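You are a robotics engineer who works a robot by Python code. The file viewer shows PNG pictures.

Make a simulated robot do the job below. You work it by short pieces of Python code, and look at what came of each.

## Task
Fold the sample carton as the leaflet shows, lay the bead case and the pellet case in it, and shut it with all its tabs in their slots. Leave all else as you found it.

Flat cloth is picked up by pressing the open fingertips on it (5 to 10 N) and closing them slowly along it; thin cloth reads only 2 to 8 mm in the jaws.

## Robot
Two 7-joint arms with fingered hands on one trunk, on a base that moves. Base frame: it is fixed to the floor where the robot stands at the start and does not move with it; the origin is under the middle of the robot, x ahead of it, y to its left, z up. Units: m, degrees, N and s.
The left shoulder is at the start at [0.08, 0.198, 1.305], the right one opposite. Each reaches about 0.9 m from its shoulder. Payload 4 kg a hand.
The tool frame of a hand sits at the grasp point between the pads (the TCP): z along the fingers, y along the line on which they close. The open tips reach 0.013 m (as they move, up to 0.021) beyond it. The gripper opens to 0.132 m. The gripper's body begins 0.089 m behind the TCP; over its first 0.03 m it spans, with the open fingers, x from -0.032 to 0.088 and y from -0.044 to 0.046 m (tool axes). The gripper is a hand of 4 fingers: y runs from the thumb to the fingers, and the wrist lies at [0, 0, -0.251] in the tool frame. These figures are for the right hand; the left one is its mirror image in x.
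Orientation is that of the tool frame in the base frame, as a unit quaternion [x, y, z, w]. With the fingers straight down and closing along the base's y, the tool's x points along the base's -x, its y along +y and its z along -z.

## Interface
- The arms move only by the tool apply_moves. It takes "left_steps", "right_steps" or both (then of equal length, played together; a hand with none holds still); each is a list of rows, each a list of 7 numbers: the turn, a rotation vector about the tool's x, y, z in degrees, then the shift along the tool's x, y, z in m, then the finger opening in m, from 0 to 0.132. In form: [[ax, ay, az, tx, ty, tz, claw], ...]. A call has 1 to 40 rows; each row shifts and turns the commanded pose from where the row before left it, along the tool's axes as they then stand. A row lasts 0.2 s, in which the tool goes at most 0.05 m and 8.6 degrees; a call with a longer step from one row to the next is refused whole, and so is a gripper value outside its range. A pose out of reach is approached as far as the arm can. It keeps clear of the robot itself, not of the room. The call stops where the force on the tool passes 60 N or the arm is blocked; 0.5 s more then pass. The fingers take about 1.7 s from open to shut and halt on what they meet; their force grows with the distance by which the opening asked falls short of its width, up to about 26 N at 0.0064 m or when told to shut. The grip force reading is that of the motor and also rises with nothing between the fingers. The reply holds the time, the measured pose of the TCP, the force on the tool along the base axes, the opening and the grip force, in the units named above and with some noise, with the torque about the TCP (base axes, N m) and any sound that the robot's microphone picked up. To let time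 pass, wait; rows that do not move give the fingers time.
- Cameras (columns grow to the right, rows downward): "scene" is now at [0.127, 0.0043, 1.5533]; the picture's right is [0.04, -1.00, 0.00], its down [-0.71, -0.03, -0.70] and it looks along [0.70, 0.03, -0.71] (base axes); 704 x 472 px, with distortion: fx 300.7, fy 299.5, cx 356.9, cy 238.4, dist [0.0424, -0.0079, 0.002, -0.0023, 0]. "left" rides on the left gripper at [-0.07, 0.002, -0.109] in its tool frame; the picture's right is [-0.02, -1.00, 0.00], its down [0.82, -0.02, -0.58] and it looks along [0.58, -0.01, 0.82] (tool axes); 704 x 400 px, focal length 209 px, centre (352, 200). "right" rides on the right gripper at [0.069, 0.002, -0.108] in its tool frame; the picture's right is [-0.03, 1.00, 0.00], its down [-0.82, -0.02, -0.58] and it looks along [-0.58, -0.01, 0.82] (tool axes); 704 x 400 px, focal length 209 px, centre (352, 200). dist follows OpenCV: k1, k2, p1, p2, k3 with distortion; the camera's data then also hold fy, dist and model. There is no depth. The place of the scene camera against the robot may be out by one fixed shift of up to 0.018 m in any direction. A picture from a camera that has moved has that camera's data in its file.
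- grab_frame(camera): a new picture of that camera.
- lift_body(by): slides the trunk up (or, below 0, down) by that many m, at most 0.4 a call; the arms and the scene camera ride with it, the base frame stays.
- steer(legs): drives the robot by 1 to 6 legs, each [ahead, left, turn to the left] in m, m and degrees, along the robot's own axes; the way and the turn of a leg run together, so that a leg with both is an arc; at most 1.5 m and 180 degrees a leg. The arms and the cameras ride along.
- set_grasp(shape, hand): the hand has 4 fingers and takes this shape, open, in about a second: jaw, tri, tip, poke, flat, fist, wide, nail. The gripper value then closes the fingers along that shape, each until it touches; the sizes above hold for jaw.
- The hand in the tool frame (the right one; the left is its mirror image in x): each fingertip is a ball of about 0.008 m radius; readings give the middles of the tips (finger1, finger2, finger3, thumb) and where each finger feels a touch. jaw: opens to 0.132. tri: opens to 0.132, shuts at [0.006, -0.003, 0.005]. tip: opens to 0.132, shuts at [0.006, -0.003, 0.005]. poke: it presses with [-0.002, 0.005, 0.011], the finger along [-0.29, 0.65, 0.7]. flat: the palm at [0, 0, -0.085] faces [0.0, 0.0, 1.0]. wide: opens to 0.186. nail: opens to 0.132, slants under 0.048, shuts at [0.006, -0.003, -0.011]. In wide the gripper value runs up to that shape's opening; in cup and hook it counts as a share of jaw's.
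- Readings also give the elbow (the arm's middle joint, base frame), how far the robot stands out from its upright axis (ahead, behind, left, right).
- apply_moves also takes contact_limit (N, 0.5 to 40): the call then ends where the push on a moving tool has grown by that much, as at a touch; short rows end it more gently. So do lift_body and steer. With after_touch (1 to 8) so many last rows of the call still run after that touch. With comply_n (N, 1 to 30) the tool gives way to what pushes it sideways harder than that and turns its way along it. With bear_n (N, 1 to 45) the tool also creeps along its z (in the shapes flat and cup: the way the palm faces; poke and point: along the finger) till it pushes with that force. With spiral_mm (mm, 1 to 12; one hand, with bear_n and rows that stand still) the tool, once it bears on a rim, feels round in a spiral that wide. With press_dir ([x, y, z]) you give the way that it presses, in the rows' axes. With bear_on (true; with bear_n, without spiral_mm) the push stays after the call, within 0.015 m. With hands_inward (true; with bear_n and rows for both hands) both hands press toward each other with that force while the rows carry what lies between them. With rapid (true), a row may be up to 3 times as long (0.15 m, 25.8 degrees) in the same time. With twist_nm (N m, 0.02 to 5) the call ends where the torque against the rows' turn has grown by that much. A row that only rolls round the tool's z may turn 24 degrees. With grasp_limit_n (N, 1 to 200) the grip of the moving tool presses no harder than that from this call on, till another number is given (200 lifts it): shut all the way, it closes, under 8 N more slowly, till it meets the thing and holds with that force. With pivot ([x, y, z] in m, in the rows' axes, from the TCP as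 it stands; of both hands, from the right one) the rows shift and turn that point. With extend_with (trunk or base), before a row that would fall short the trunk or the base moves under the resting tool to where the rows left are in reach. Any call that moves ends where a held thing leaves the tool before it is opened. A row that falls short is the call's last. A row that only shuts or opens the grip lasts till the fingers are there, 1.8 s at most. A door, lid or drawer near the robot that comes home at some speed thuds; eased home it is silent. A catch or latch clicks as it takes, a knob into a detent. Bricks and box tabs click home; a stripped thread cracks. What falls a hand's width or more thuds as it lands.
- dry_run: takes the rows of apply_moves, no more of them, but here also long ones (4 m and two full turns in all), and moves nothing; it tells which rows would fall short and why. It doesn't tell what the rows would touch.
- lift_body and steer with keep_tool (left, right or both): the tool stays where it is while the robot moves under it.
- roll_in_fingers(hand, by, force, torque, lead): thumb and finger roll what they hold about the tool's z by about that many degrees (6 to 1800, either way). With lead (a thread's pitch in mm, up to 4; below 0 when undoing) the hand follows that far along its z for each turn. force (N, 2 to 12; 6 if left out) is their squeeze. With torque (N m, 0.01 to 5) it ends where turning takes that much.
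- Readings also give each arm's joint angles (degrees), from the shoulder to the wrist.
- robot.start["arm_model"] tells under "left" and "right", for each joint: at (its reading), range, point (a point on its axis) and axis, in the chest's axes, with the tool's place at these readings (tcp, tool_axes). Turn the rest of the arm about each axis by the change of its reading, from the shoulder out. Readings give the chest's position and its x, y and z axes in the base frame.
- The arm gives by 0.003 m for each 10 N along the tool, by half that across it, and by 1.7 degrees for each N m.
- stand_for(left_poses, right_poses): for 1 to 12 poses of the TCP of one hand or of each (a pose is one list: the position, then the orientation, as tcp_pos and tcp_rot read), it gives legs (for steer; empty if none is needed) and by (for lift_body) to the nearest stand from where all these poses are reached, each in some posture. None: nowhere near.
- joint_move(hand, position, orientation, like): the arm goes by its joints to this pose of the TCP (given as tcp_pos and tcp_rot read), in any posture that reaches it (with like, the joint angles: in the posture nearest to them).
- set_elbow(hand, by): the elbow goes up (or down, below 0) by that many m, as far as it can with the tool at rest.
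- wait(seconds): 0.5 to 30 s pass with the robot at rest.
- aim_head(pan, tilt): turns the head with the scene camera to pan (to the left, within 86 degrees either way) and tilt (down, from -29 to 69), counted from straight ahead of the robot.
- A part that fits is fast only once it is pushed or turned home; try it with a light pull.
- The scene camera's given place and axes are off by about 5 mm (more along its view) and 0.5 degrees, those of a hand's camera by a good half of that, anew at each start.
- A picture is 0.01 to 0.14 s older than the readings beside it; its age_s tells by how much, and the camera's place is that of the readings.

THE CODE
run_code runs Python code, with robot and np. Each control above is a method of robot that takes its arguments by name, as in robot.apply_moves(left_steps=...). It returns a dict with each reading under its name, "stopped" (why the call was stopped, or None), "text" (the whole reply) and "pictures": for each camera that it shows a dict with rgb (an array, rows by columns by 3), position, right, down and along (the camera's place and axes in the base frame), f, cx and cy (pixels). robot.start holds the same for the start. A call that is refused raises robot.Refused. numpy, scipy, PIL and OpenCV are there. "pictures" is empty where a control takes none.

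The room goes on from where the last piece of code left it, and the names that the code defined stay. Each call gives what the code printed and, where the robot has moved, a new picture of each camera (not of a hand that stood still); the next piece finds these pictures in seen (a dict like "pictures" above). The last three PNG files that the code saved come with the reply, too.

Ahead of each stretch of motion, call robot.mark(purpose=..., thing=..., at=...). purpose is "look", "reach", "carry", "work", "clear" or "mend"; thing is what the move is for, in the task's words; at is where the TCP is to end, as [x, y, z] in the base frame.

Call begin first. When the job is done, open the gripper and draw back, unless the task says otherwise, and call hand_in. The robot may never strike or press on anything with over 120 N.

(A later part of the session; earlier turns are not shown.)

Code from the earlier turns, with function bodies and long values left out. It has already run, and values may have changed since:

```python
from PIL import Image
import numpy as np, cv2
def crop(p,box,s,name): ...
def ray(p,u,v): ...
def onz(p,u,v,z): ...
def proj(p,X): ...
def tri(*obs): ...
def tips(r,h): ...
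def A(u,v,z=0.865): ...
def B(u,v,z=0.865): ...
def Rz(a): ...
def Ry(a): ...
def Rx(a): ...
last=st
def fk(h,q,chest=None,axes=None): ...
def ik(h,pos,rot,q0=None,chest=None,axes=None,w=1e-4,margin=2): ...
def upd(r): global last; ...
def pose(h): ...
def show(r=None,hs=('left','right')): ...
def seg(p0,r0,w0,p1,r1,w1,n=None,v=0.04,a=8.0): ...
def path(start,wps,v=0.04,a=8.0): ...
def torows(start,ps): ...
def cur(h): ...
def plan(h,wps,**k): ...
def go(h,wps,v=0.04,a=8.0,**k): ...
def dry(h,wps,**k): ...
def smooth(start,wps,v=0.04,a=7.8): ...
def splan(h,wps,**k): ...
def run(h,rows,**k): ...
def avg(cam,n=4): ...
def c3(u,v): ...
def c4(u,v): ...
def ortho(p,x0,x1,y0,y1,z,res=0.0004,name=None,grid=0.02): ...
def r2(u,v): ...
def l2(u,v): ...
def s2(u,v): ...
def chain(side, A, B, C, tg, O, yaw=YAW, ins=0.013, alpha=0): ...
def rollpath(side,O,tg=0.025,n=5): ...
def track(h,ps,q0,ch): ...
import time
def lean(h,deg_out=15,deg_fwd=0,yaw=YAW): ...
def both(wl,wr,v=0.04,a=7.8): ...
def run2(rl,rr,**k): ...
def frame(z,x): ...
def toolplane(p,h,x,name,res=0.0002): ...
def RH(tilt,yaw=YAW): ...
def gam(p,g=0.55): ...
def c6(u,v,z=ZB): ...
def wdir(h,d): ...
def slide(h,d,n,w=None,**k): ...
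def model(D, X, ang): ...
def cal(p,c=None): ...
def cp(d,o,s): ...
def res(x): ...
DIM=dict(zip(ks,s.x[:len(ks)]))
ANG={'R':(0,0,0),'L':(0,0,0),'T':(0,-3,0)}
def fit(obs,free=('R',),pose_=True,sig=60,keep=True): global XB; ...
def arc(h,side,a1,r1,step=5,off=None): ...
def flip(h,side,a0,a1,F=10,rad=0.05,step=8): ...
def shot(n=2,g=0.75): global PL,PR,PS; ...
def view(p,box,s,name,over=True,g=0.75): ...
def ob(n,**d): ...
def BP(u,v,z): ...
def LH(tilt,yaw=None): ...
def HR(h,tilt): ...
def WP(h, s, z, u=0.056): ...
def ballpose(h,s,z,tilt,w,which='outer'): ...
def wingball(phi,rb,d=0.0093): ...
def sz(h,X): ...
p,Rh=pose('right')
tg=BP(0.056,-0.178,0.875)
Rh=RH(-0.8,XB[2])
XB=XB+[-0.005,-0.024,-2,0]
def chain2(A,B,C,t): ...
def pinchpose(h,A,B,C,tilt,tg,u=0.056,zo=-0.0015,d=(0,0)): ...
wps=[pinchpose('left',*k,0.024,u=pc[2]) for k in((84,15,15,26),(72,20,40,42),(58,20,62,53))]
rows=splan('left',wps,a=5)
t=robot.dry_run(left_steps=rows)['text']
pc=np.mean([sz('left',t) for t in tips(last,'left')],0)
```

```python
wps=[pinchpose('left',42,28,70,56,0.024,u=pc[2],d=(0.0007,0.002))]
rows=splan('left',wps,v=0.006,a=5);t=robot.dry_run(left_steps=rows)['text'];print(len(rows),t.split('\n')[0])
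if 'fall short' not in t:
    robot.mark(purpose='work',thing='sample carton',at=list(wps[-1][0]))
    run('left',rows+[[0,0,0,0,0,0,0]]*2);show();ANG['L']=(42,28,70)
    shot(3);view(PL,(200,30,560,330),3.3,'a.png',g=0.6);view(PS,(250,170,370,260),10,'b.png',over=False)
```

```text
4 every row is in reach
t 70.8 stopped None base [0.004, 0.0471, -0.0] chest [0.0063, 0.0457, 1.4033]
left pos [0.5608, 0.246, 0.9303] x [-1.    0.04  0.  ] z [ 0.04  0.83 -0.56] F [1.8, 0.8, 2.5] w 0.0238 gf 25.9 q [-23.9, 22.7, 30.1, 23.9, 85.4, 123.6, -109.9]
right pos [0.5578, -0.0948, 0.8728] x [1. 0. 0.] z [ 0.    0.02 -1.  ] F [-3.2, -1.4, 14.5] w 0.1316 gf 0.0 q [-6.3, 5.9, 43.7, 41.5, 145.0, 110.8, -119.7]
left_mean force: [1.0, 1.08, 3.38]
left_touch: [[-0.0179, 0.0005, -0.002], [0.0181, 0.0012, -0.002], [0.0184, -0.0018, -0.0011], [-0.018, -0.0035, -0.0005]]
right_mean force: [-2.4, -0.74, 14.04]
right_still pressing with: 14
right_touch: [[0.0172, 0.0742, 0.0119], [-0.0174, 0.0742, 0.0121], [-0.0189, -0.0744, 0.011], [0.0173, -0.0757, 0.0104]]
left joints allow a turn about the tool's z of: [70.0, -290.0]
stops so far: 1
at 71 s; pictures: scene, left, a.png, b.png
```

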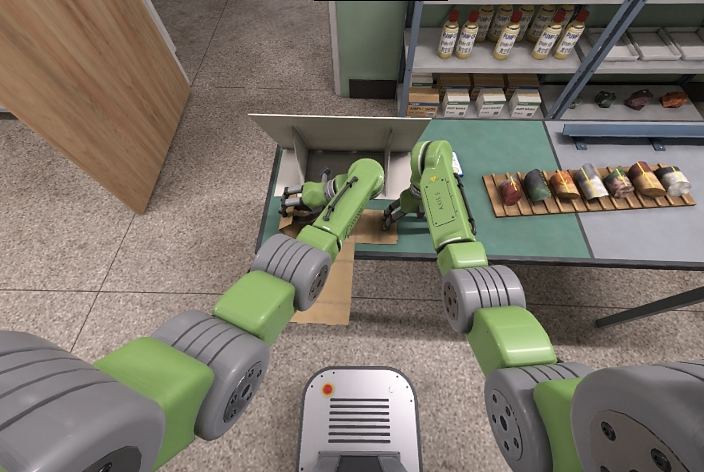

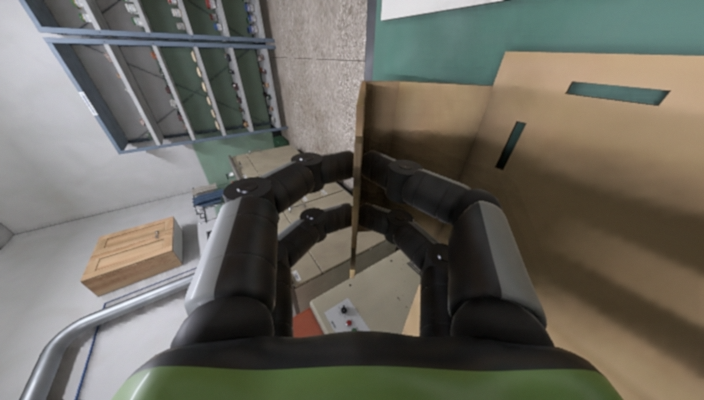

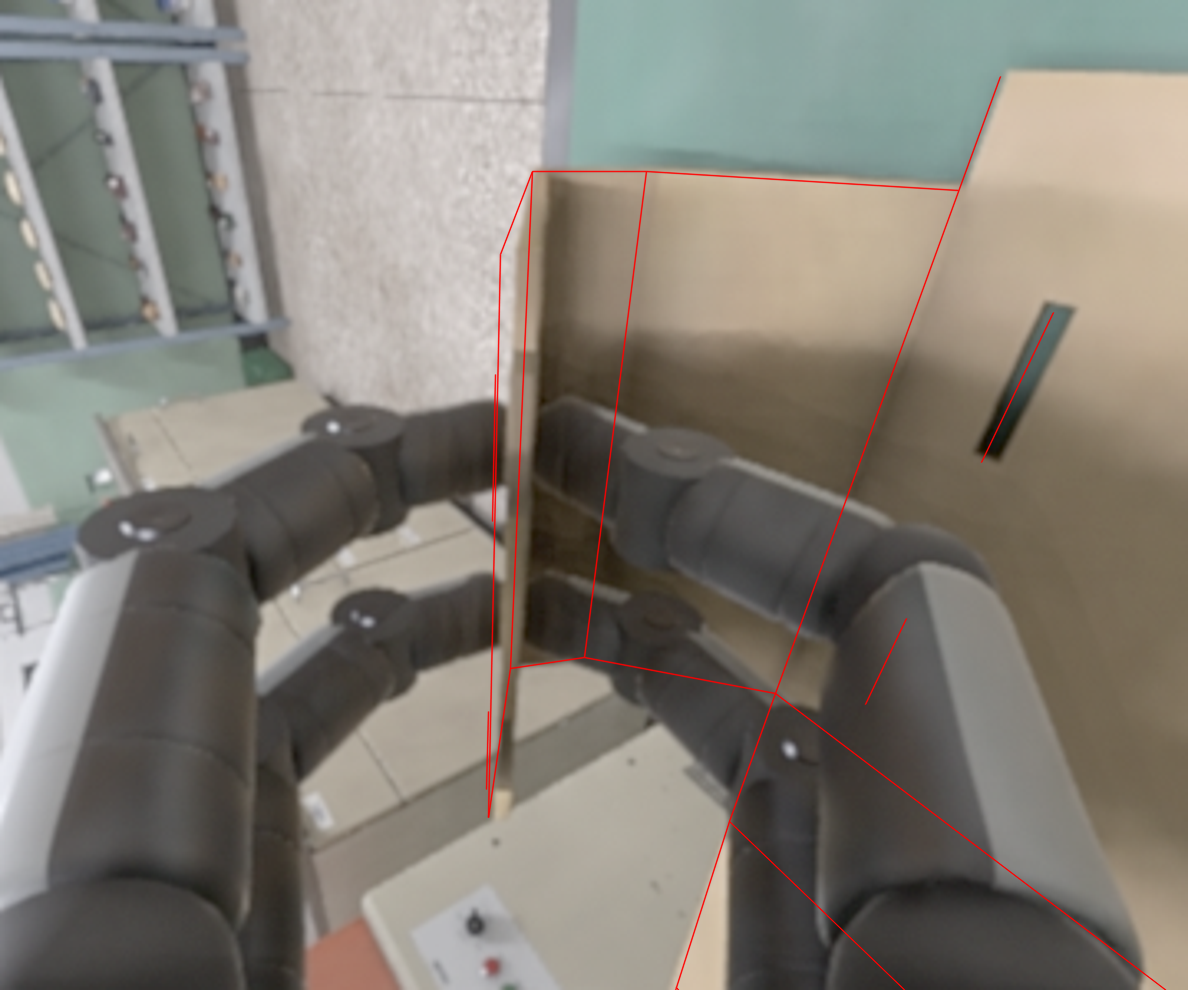

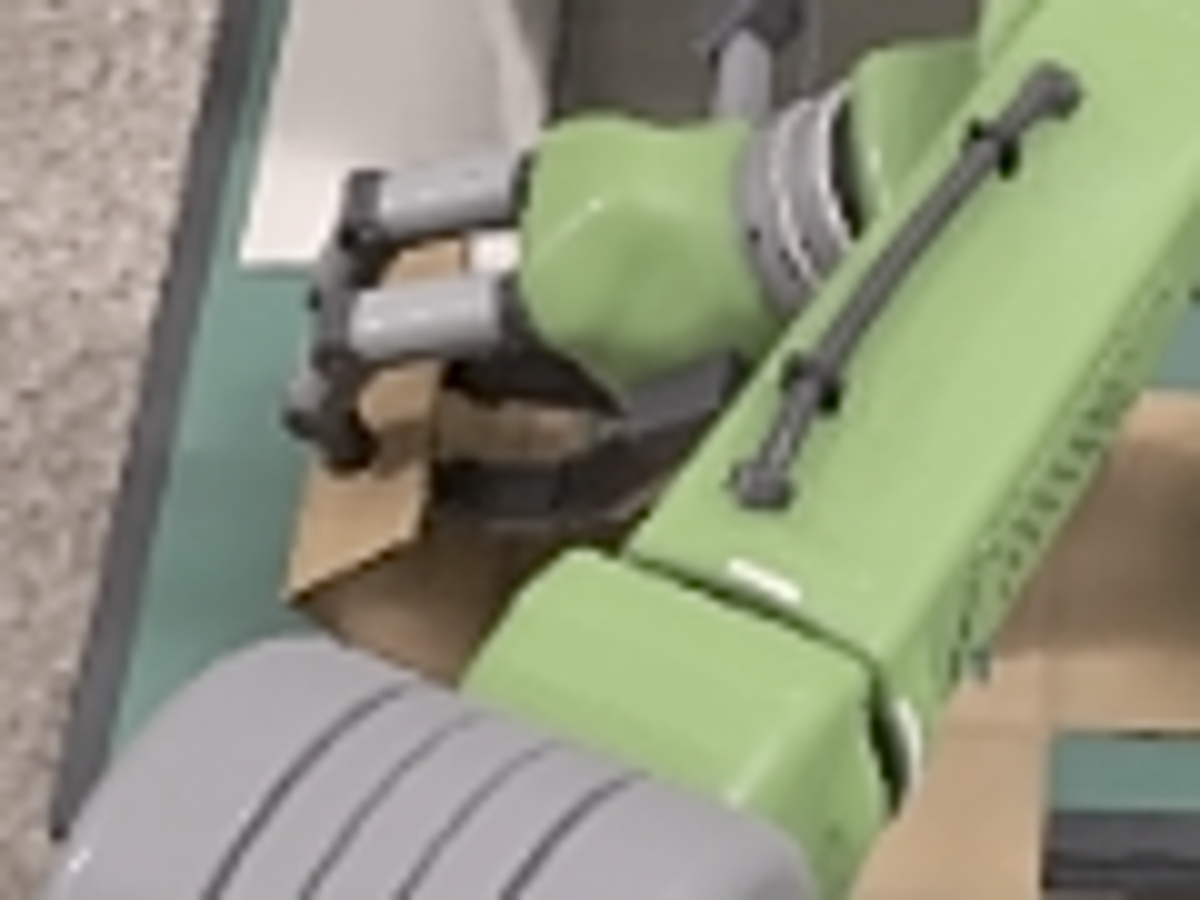

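```python
p,r=pose('left')
wps=[(p+[0,0.002,0.002],LH(50),0.03),ballpose('left',-0.066,0.066,25,0.06),ballpose('left',-0.068,0.060,0,0.08)]
rows=splan('left',wps,v=0.015,a=7);t=robot.dry_run(left_steps=rows)['text'];print(len(rows),t.split('\n')[0])
if 'fall short' not in t:
    robot.mark(purpose='work',thing='sample carton',at=list(wps[-1][0]))
    run('left',[[0,0,0,0,0,0,0.03]]+rows);show();ANG['L']=(45,13,53);print(last['left_fingertips'])
    shot(3);view(PL,(200,30,560,330),3.3,'a.png',g=0.6);view(PS,(250,170,370,260),10,'b.png',over=False)
```

```text
9 every row is in reach
t 74.5 stopped None base [0.004, 0.0471, -0.0] chest [0.006, 0.0458, 1.4022]
left pos [0.5604, 0.2414, 0.9221] x [-1.    0.05  0.01] z [-0.01 -0.   -1.  ] F [-1.1, -0.6, -0.3] w 0.0791 gf 0.1 q [-0.2, 4.3, 48.7, 45.9, 137.5, 123.1, -135.6]
right pos [0.558, -0.0946, 0.8728] x [1. 0. 0.] z [ 0.    0.02 -1.  ] F [-2.4, -1.6, 13.7] w 0.1307 gf 0.1 q [-6.3, 5.9, 43.7, 41.5, 145.0, 110.8, -119.7]
right_still pressing with: 14
right_touch: [[0.0181, 0.0743, 0.0121], [-0.0174, 0.0739, 0.0114], [-0.0187, -0.0744, 0.0106], [0.0183, -0.0773, 0.0109]]
left joints allow a turn about the tool's z of: [40.0, -310.0]
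stops so far: 1
[[-0.018, 0.0482, 0.0046], [0.0181, 0.0472, 0.005], [0.0179, -0.0482, 0.0055], [-0.0183, -0.0482, 0.0051]]
at 74 s; pictures: scene, left, a.png, b.png
```

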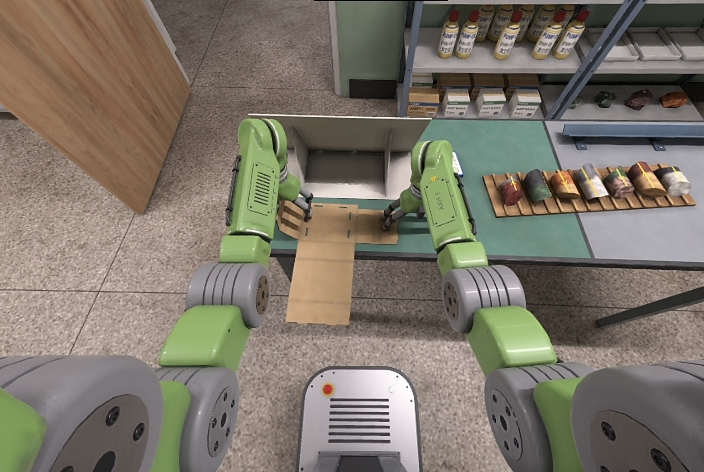

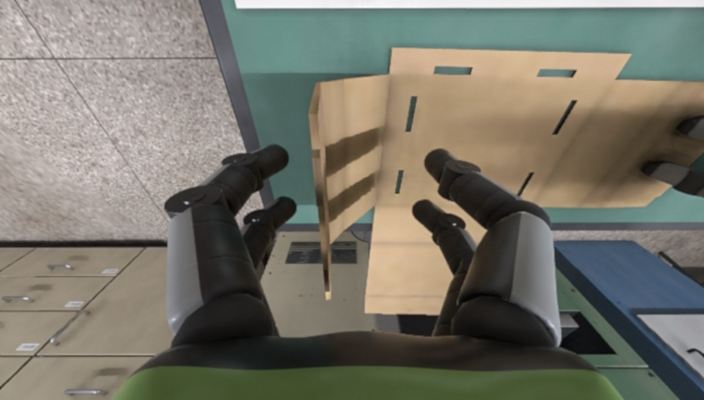

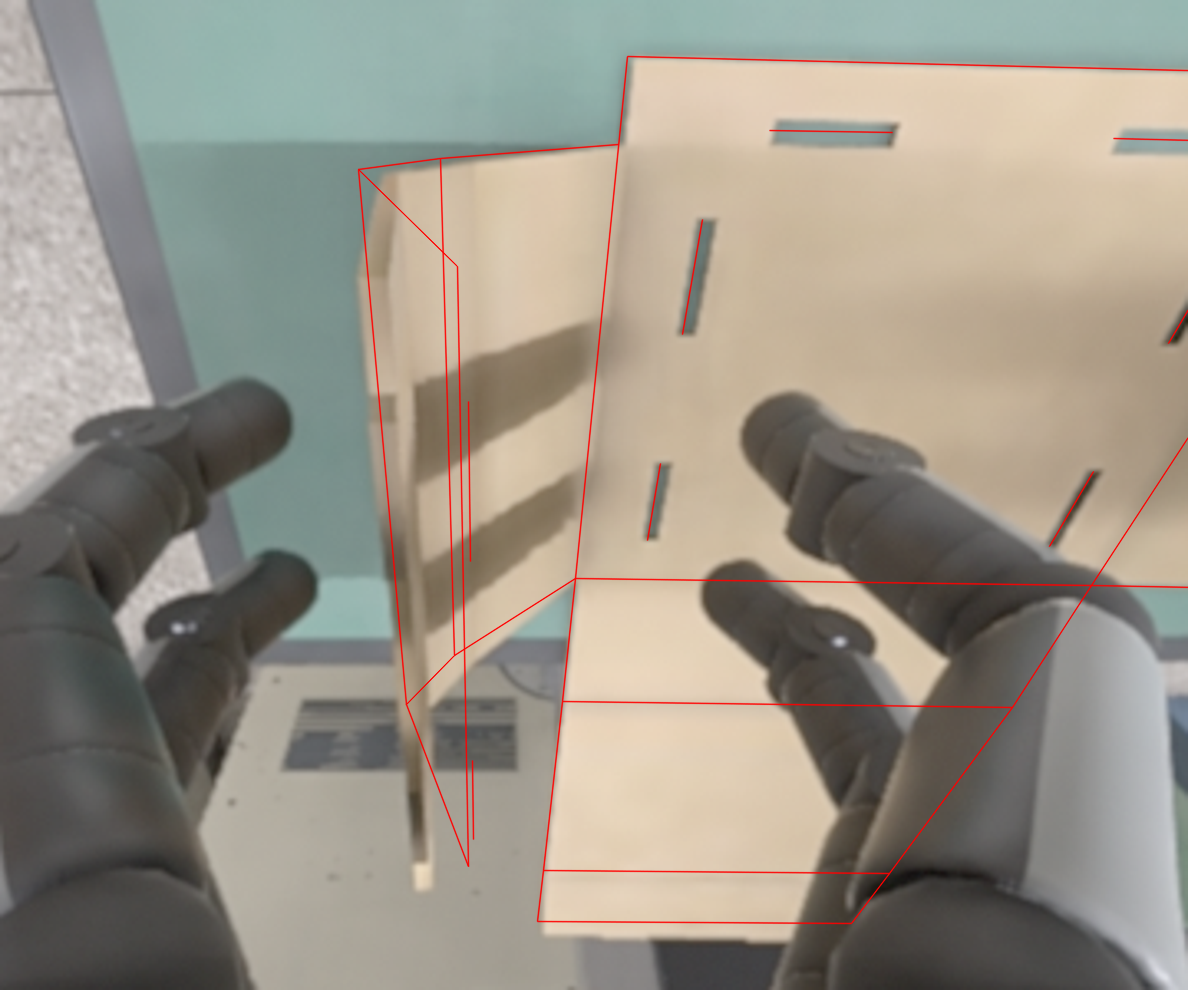

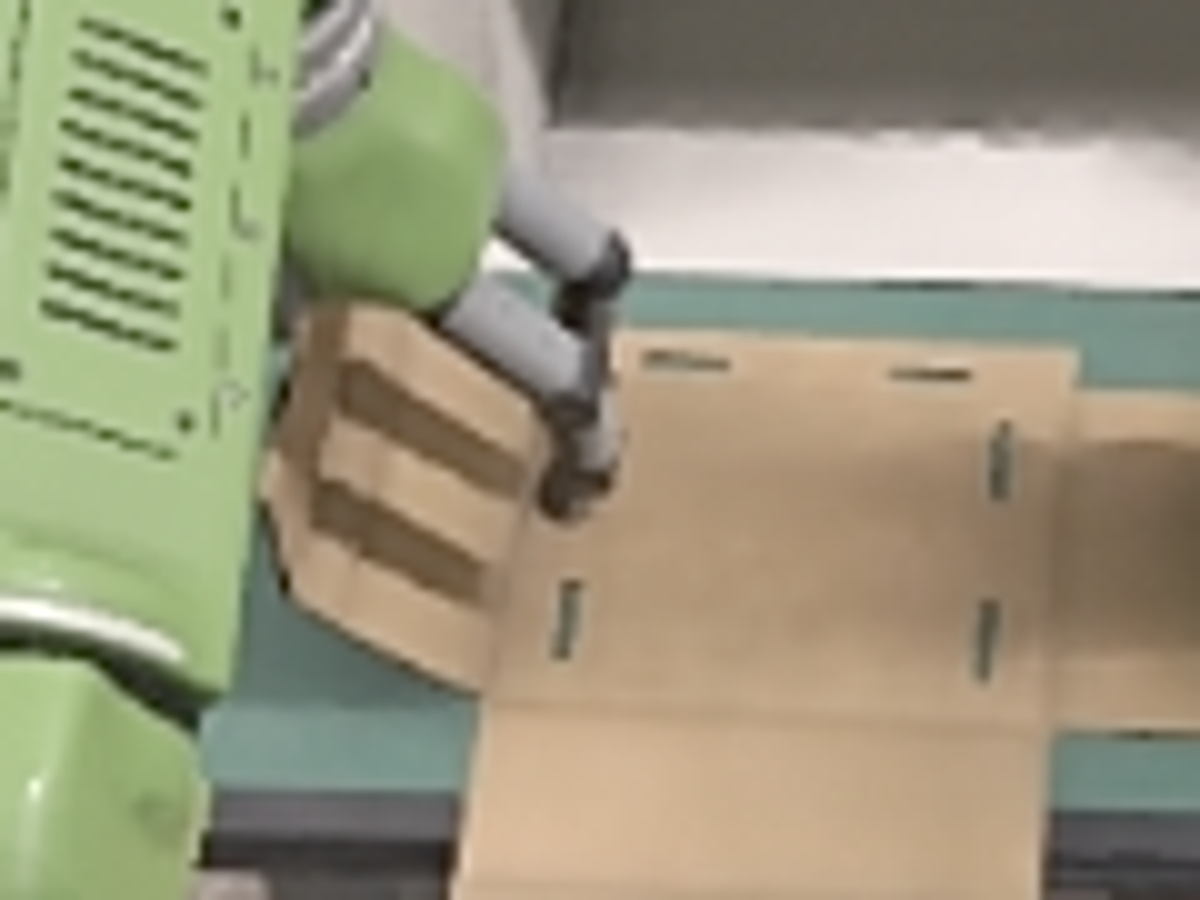

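```python
fit([ob('a',bFL=(632,57),LAf=(622,146),LBf=(474,161),LCf=(399,175),LDf=(387,275),LDn=(433,889),LCn=(432,705),bNL=(579,580),LS3=(707,220),LS2=(688,334),LS1=(663,464),LS0=(652,540),RS1=(1096,471)),
     ob('b',LCn=(290,592),LDn=(262,497),bNL=(482,693),bNR=(1047,731),bFR=(1078,350),LBn=(350,632))],free=('L',))
```

```text
pose [ 0.4954  0.0633 -3.0171  0.8622] {'L': array([50.6,  8.8, 36.8])} rms 0.85
at 74 s; pictures: none, as the robot has not moved
```

```python
from scipy.optimize import minimize
from PIL import ImageDraw
KC=0.16;HL=0.6;TY=17
def fingers(cs,cz,tilt,w):
    # centre of the two tip balls at (cs,cz); returns outer and inner polylines
    t=np.radians(tilt);ey=np.array([np.cos(t),-np.sin(t)]);eu=np.array([np.sin(t),np.cos(t)])
    d=np.radians(42-290*w);m=np.radians(25-320*w);out=[]
    for sg in(-1,1):
        b=np.array([w/2+0.008,0]);p1=b+0.021*np.array([np.sin(d),np.cos(d)]);p2=p1+0.033*np.array([np.sin(m),np.cos(m)]);p3=np.array([0.03,0.094])
        out.append([np.array([cs,cz])+sg*p[0]*ey+p[1]*eu for p in(b,p1,p2,p3)])
    return out
def cpts(th):
    a=np.radians(np.cumsum(th));L=np.array([0.0487,0.0202,0.0494]);return np.vstack([[0,0],np.cumsum(np.stack([-L*np.cos(a),L*np.sin(a)],1),0)])
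def ptseg(P_,a,b):
    t=np.clip((P_-a)@(b-a)/((b-a)@(b-a)),0,1);return np.linalg.norm(P_-a-t[...,None]*(b-a),axis=-1)
def energy(th,mx,F):
    E=0
    for x,m in zip(th,mx):
        r=HL*max(m-TY,0);e=min(x,m)-r;E+=0.5*e*e
        if x>m: E+=(m-r)*(x-m)+0.5*(1-HL)*(x-m)**2
    E*=KC*(np.pi/180)**2;C_=cpts(th)
    for f in F:
        for (a,b),rad in zip(zip(f,f[1:]),(0.008,0.009,0.01)):
            for c,d in zip(C_,C_[1:]):
                dist=min(ptseg(np.array([a,b]),c,d).min(),ptseg(np.array([c,d]),a,b).min());E+=2500*max(rad+0.0015-dist,0)**2
    if abs(C_[3][0]-0.02)>0.0012: E+=2500*max(0.0015-C_[3][1],0)**2
    return E
def sim(keys,th0,mx0,name='a.png',n=10):
    th=np.array(th0,float);mx=np.array(mx0,float);im=Image.new('RGB',(1400,900),'white');dr=ImageDraw.Draw(im)
    for i,(k0,k1) in enumerate(zip([keys[0]]+keys[:-1],keys)):
        for s in np.linspace(0,1,n+1)[1:]:
            k=np.array(k0)*(1-s)+np.array(k1)*s;t=np.radians(k[2]);hw=k[3]/2+0.008
            F=fingers(k[0]-hw*np.cos(t),k[1]+hw*np.sin(t),k[2],k[3])
            th=minimize(lambda x:energy(x,mx,F)*1e3,th,method='SLSQP',bounds=[(x-14,x+14) for x in th],options=dict(ftol=1e-7,eps=1e-4)).x;mx=np.maximum(mx,th)
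        C_=cpts(th);tt=(F[1][0]-C_[2])@(C_[3]-C_[2])/0.0494
        print(np.round(k1,3),th.round(0),'tip',C_[3].round(4),'t',round(tt,3),'outer',F[0][0].round(3))
        ox,oy=(i%4)*350+170,(i//4)*300+285;T=lambda p:(ox+p[0]*1700,oy-p[1]*1700)
        dr.line([T(p) for p in[(0.08,0)]+list(C_)],fill='brown',width=4)
        for f in F:
            dr.line([T(p) for p in f],fill='gray',width=26);x,y=T(f[0]);dr.ellipse([x-13,y-13,x+13,y+13],fill='black')
    im.save(name)
K=[(-0.062,0.090,-12,0.06),(-0.030,0.093,-12,0.055),(0.0,0.090,-12,0.05),(0.020,0.076,-14,0.042),(0.023,0.058,-15,0.035),(0.025,0.044,-10,0.033),(0.029,0.032,2,0.033),(0.032,0.022,15,0.033),(0.033,0.016,26,0.033),(0.0295,0.013,36,0.033)]
t0=time.time();sim(K,(50.6,8.8,36.8),(101,32,78),n=6);print(time.time()-t0)
```

```text
[ -0.062   0.09  -12.      0.06 ] [50.  9. 37.] tip [-0.0362  0.104 ] t 0.033 outer [-0.136  0.074]
[ -0.03    0.093 -12.      0.055] [58. 14. 40.] tip [-0.0147  0.1065] t 0.031 outer [-0.099  0.078]
[  0.     0.09 -12.     0.05] [50.  9. 37.] tip [-0.0362  0.104 ] t 0.039 outer [-0.065  0.076]
[  0.02    0.076 -14.      0.042] [63. 13. 37.] tip [-0.0079  0.1086] t 0.03 outer [-0.036  0.062]
[  0.023   0.058 -15.      0.035] [70.  9. 37.] tip [0.0005 0.1101] t 0.012 outer [-0.026  0.045]
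[  0.025   0.044 -10.      0.033] [69.  9. 37.] tip [-0.0004  0.1101] t 0.0 outer [-0.023  0.035]
[0.029 0.032 2.    0.033] [73.  9. 37.] tip [0.0064 0.11  ] t -0.008 outer [-0.02   0.034]
[ 0.032  0.022 15.     0.033] [80.  9. 37.] tip [0.0199 0.1083] t -0.014 outer [-0.015  0.035]
[ 0.033  0.016 26.     0.033] [87.  9. 37.] tip [0.0329 0.1051] t -0.016 outer [-0.011  0.037]
[ 0.03   0.013 36.     0.033] [90. 14. 37.] tip [0.0427 0.0997] t -0.016 outer [-0.01   0.042]
5.19403862953186
at 74 s; pictures: a.png
```

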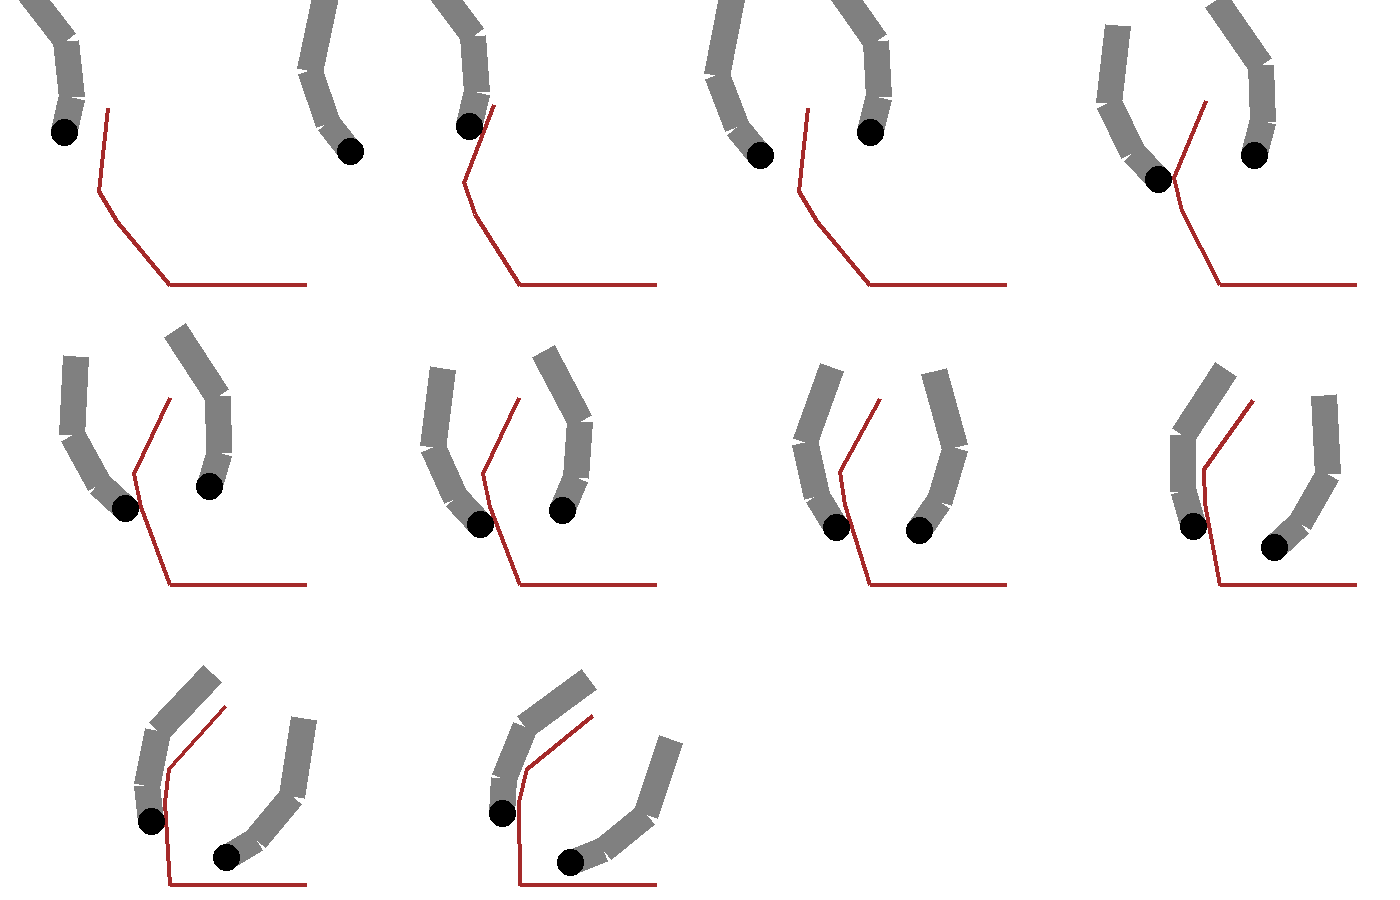

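```python
def sim(keys,th0,mx0,name='a.png',n=10,quiet=False):
    th=np.array(th0,float);mx=np.array(mx0,float);im=Image.new('RGB',(1400,900),'white');dr=ImageDraw.Draw(im)
    for i,(k0,k1) in enumerate(zip([keys[0]]+keys[:-1],keys)):
        N=max(1,int(np.hypot(k1[0]-k0[0],k1[1]-k0[1])/0.0012),int(abs(k1[2]-k0[2])/1.5))
        for s in np.linspace(0,1,N+1)[1:]:
            k=np.array(k0)*(1-s)+np.array(k1)*s;t=np.radians(k[2]);hw=k[3]/2+0.008
            F=fingers(k[0]-hw*np.cos(t),k[1]+hw*np.sin(t),k[2],k[3])
            th=minimize(lambda x:energy(x,mx,F)*1e3,th,method='SLSQP',bounds=[(x-b,x+b) for x,b in zip(th,(2.5,3,3))],options=dict(ftol=1e-6,eps=1e-4)).x;mx=np.maximum(mx,th)
        C_=cpts(th);tt=(F[1][0]-C_[2])@(C_[3]-C_[2])/0.0494
        if not quiet or i==len(keys)-1: print(np.round(k1,3),th.round(0),'tip',C_[3].round(4),'t',round(tt,3),'outer',F[0][0].round(3))
        ox,oy=(i%4)*350+170,(i//4)*300+285;T=lambda p:(ox+p[0]*1700,oy-p[1]*1700)
        dr.line([T(p) for p in[(0.08,0)]+list(C_)],fill='brown',width=4)
        for f in F:
            dr.line([T(p) for p in f],fill='gray',width=26);x,y=T(f[0]);dr.ellipse([x-13,y-13,x+13,y+13],fill='black')
    if name: im.save(name)
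t0=time.time();sim(K,(50.6,8.8,36.8),(101,32,78));print(time.time()-t0)
```

```text
[ -0.062   0.09  -12.      0.06 ] [50.  9. 37.] tip [-0.0362  0.104 ] t 0.033 outer [-0.136  0.074]
[ -0.03    0.093 -12.      0.055] [58. 14. 40.] tip [-0.0147  0.1065] t 0.031 outer [-0.099  0.078]
[  0.     0.09 -12.     0.05] [71. 23. 46.] tip [0.0238 0.0976] t 0.026 outer [-0.065  0.076]
[  0.02    0.076 -14.      0.042] [71. 46. 57.] tip [0.0423 0.0692] t 0.028 outer [-0.036  0.062]
[  0.023   0.058 -15.      0.035] [70. 69. 64.] tip [0.0438 0.0395] t 0.023 outer [-0.026  0.045]
[  0.025   0.044 -10.      0.033] [69. 83. 71.] tip [0.0365 0.0213] t 0.025 outer [-0.023  0.035]
[0.029 0.032 2.    0.033] [73. 88. 76.] tip [0.0317 0.0119] t 0.031 outer [-0.02   0.034]
[ 0.032  0.022 15.     0.033] [80. 91. 79.] tip [0.029  0.0052] t 0.035 outer [-0.015  0.035]
[ 0.033  0.016 26.     0.033] [87. 90. 83.] tip [0.0269 0.0015] t 0.036 outer [-0.011  0.037]
[ 0.03   0.013 36.     0.033] [89. 88. 91.] tip [0.021  0.0001] t 0.037 outer [-0.01   0.042]
14.570352554321289
at 74 s; pictures: a.png
```

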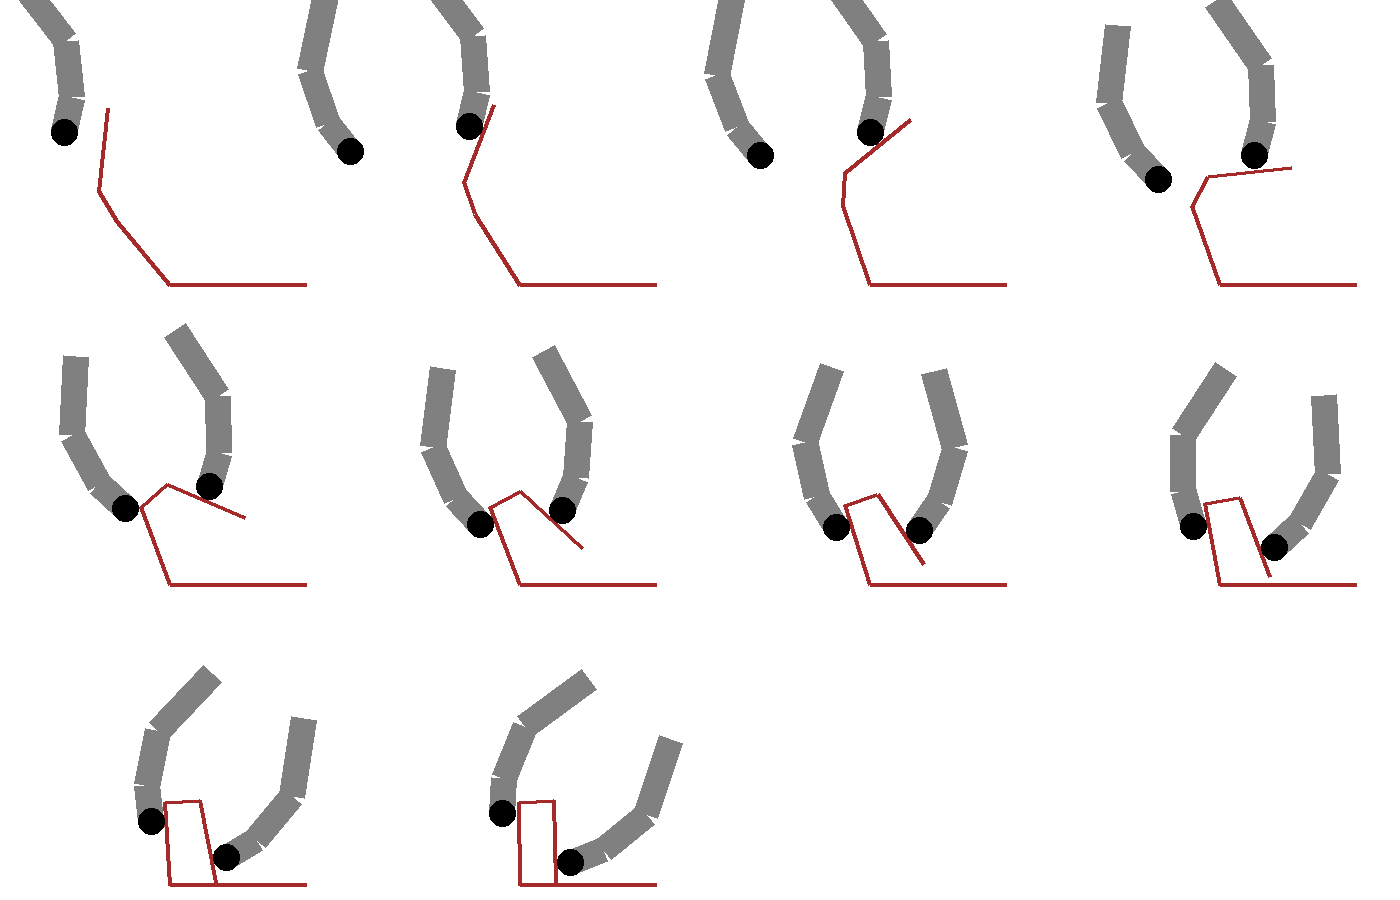

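```python
def fork(h,ks): return [ballpose(h,s,z,tl,w,'inner') for s,z,tl,w in ks]
HOP=[(0.005,0.105,-6,0.075),(-0.030,0.124,-10,0.055),(-0.056,0.116,-12,0.04),(-0.055,0.098,-12,0.033)]
K1=[(-0.030,0.094,-12,0.033),(0.0,0.090,-12,0.033),(0.020,0.076,-14,0.033),(0.024,0.058,-14,0.033),(0.026,0.044,-9,0.033)]
s0=cur('left');ps=smooth(s0,fork('left',HOP),v=0.022,a=6);ps+=smooth(ps[-1],fork('left',K1),v=0.011,a=5);rows=torows(s0,ps)
t=robot.dry_run(left_steps=rows)['text'];print(len(rows),t.split('\n')[0])
if 'fall short' not in t:
    robot.mark(purpose='work',thing='sample carton',at=list(ps[-1][0]))
    run('left',rows+[[0,0,0,0,0,0,0.033]]*2);show();ANG['L']=(70,83,70);print([sz('left',t).round(4) for t in tips(last,'left')])
    shot(3);view(PL,(200,30,560,330),3.3,'a.png',g=0.6);view(PS,(250,170,370,260),10,'b.png',over=False)
```

```text
17 every row is in reach
t 78.8 stopped None base [0.004, 0.047, -0.0] chest [0.0052, 0.0443, 1.4039]
left pos [0.5612, 0.2093, 0.9124] x [-1.    0.05 -0.01] z [-0.   -0.17 -0.98] F [0.1, -7.2, 6.9] w 0.0311 gf 7.6 q [1.4, 5.4, 45.0, 47.0, 148.8, 120.7, -134.4]
right pos [0.559, -0.0968, 0.8718] x [ 1. -0.  0.] z [ 0.    0.01 -1.  ] F [0.3, 4.1, 13.2] w 0.1316 gf 0.1 q [-6.6, 6.3, 43.4, 41.3, 144.8, 110.5, -119.1]
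left_mean force: [-0.67, -10.36, 9.22]
left_touch: [-, -, [0.0205, -0.0258, 0.0131], [-0.0191, -0.0252, 0.0133]]
right_mean force: [-0.2, 4.3, 13.01]
right_still pressing with: 14
right_touch: [[0.0182, 0.0738, 0.0119], [-0.0169, 0.0739, 0.0111], [-0.0186, -0.0749, 0.0097], [0.0181, -0.0771, 0.0103]]
left joints allow a turn about the tool's z of: [40.0, -310.0]
stops so far: 1
[array([-0.0013,  0.0478,  0.076 ]), array([-0.0027,  0.0463,  0.0402]), array([0.0367, 0.051 , 0.0393]), array([0.0333, 0.05  , 0.0757])]
at 79 s; pictures: scene, left, a.png, b.png
```

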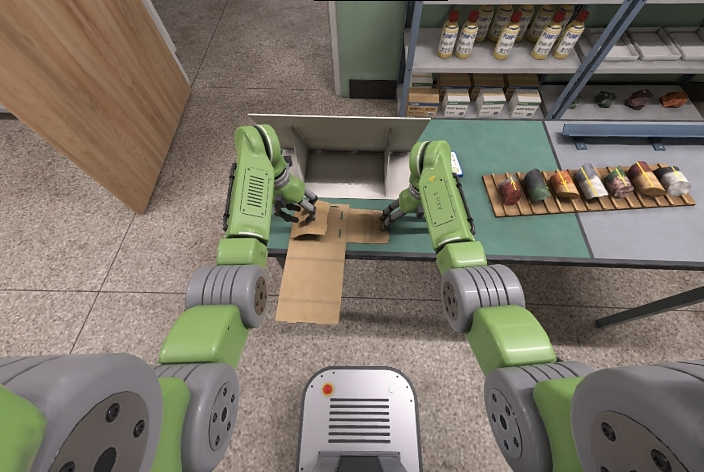

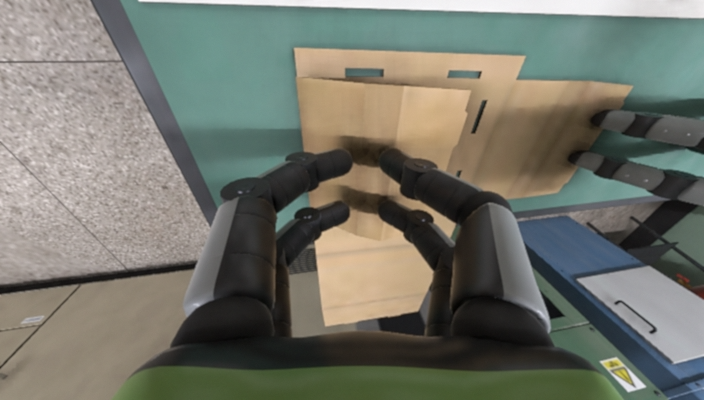

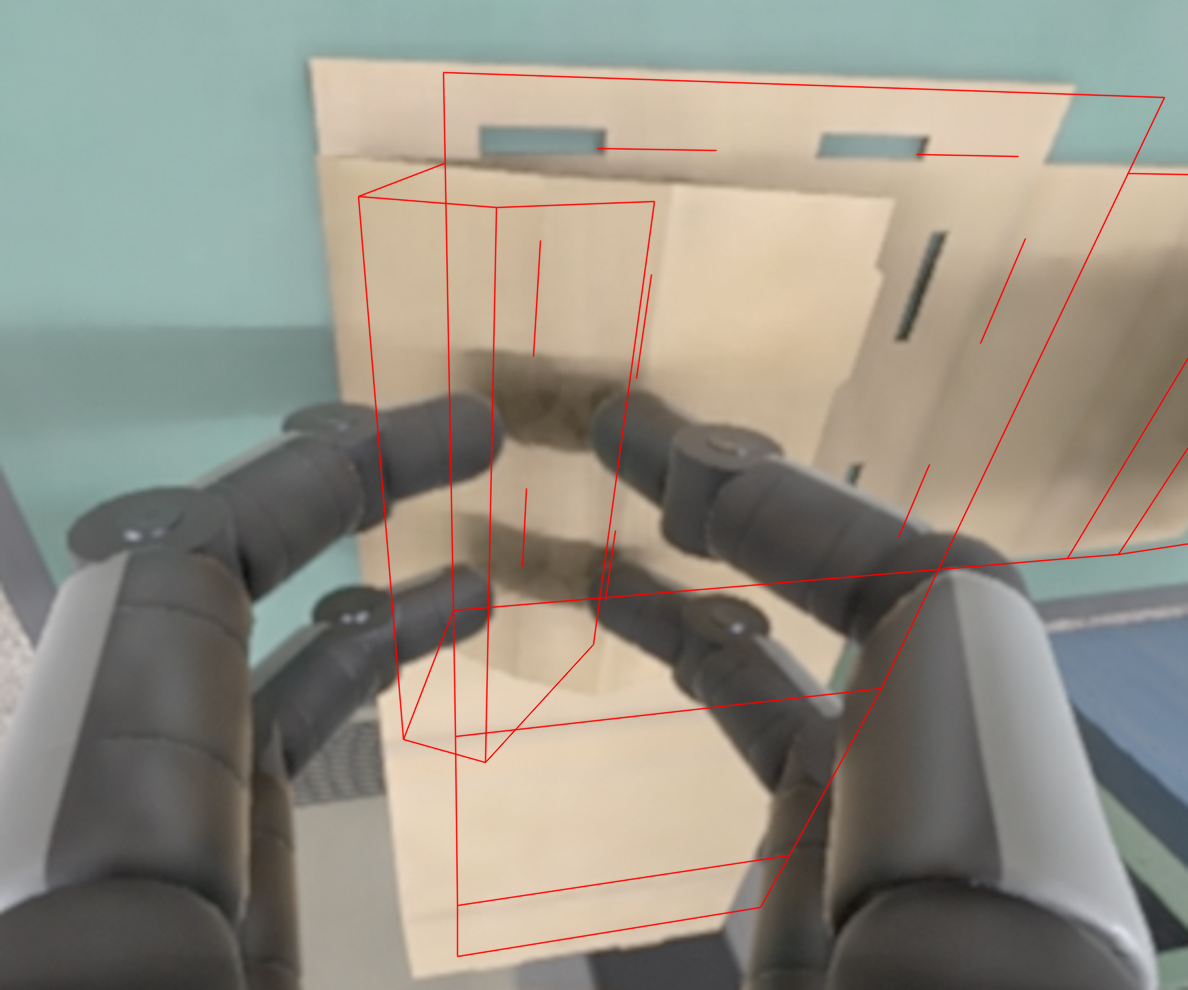

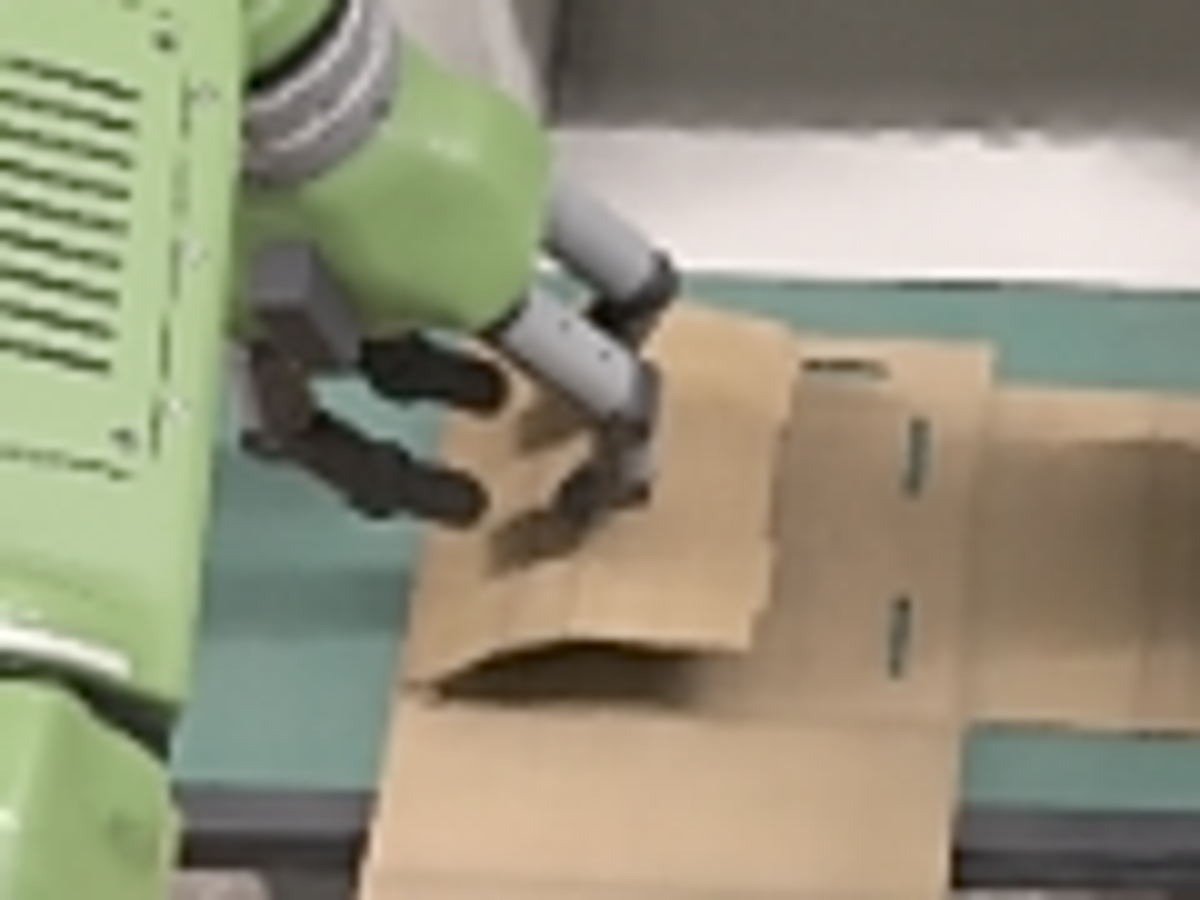

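```python
XB=XB+[0,0.027,0,0];ANG['L']=(140,10,35)
fit([ob('a',bFL=(310,60),bFR=(1075,86),LAf=(319,155),RAf=(1046,163),LBf=(543,172),LCf=(672,183),LDf=(895,199),LCn=(596,696),RS3=(939,232),RS2=(902,340),LF0=(480,139),LF1=(606,142)),
     ob('b',LCn=(570,640),LDn=(749,648),bNL=(398,688),bNR=(968,725),bFR=(995,345),LDf=(790,328))],free=('L',))
m=model(DIM,XB,ANG);print([sz('left',m[k]).round(4) for k in('LBn','LCn','LDn')]);print([sz('left',t).round(4) for t in tips(last,'left')])
print([sz('right',t).round(4) for t in tips(last,'right')])
view(PL,(200,30,560,330),3.3,'a.png',g=0.6);view(PR,(0,20,400,330),3,'b.png')
```

```text
pose [ 0.4982  0.0865 -2.893   0.8622] {'L': array([138.2,  21. ,  31.2])} rms 0.43
[array([0.0363, 0.0332, 0.    ]), array([ 0.0552,  0.0404, -0.    ]), array([0.1008, 0.032 , 0.0033])]
[array([0.0222, 0.0478, 0.0747]), array([0.0207, 0.0463, 0.0389]), array([0.0601, 0.051 , 0.0379]), array([0.0567, 0.05  , 0.0743])]
[array([-0.2527,  0.0053,  0.0913]), array([-0.2545,  0.0046,  0.0555]), array([-0.105 ,  0.0068,  0.047 ]), array([-0.1022,  0.0059,  0.0841])]
at 79 s; pictures: a.png, b.png
```

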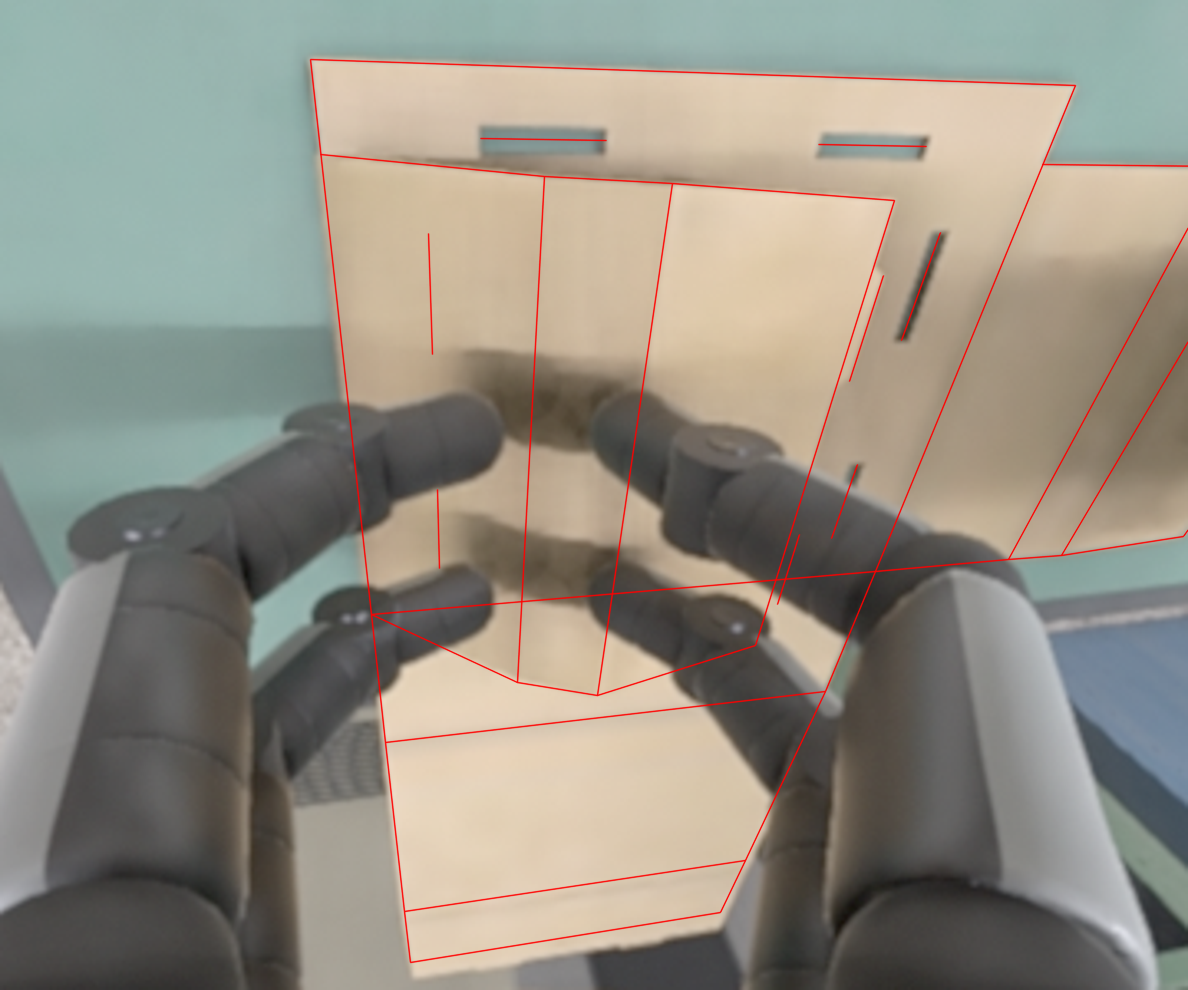

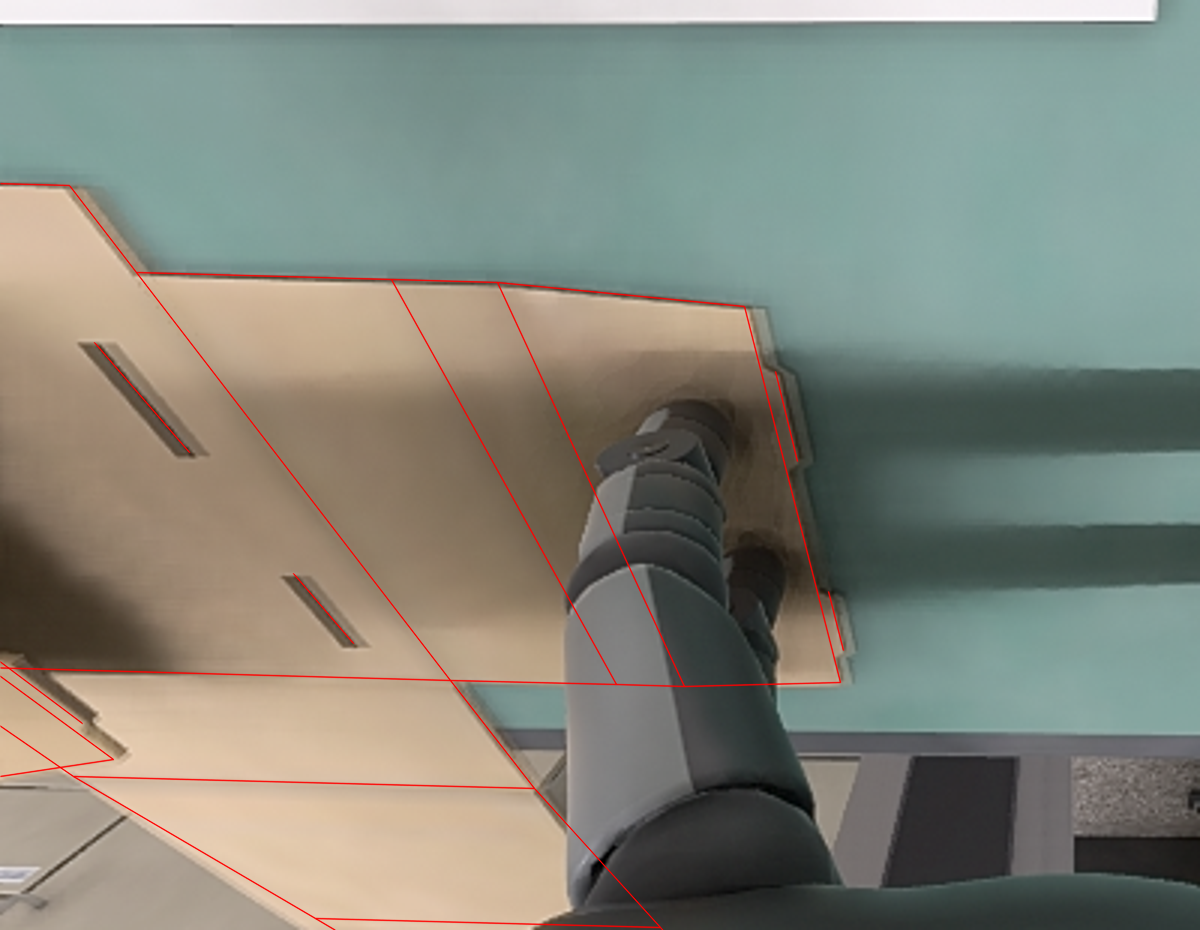

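```python
ks=[(0.066,0.053,-8,0.04),(0.080,0.050,-4,0.07),(0.088,0.040,0,0.095),(0.089,0.024,0,0.104)]
rows=splan('left',fork('left',ks),v=0.008,a=3);t=robot.dry_run(left_steps=rows)['text'];print(len(rows),t.split('\n')[0])
if 'fall short' not in t:
    robot.mark(purpose='mend',thing='sample carton',at=list(fork('left',ks)[-1][0]))
    run('left',rows+[[0,0,0,0,0,0,0.104]]*3);show();ANG['L']=(142,22,40);print([sz('left',t).round(4) for t in tips(last,'left')])
    shot(3);view(PL,(200,30,620,330),3.0,'a.png',g=0.6);view(PS,(250,170,370,260),10,'b.png',over=False);view(PR,(0,80,200,330),4,'c.png',over=False)
```

```text
6 every row is in reach
t 81.2 stopped None base [0.004, 0.047, -0.0] chest [0.006, 0.0453, 1.4019]
left pos [0.5581, 0.2223, 0.8861] x [-1.    0.05  0.01] z [-0.01  0.02 -1.  ] F [-0.9, 0.4, 0.2] w 0.1059 gf 0.1 q [-3.2, 5.9, 42.4, 45.9, 140.5, 115.9, -128.5]
right pos [0.56, -0.0969, 0.8748] x [ 1. -0.  0.] z [ 0.    0.02 -1.  ] F [-0.8, -1.4, 13.9] w 0.131 gf 0.1 q [-6.0, 6.1, 43.7, 41.5, 145.3, 110.9, -119.8]
left_mean force: [-0.34, 6.07, 2.46]
left_touch: [-, -, -, [-0.019, -0.0586, 0.0117]]
right_mean force: [-0.44, -1.49, 15.34]
right_still pressing with: 14
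right_touch: [[0.0181, 0.0732, 0.0131], [-0.0184, 0.0718, 0.0131], [-0.0191, -0.0739, 0.0133], [0.0184, -0.0703, 0.0138]]
left joints allow a turn about the tool's z of: [50.0, -300.0]
stops so far: 1
[array([-0.0411,  0.0189,  0.0708]), array([-0.0411,  0.0208,  0.0345]), array([0.0942, 0.0217, 0.035 ]), array([0.0796, 0.0183, 0.0712])]
at 81 s; pictures: scene, left, a.png, b.png, c.png
```

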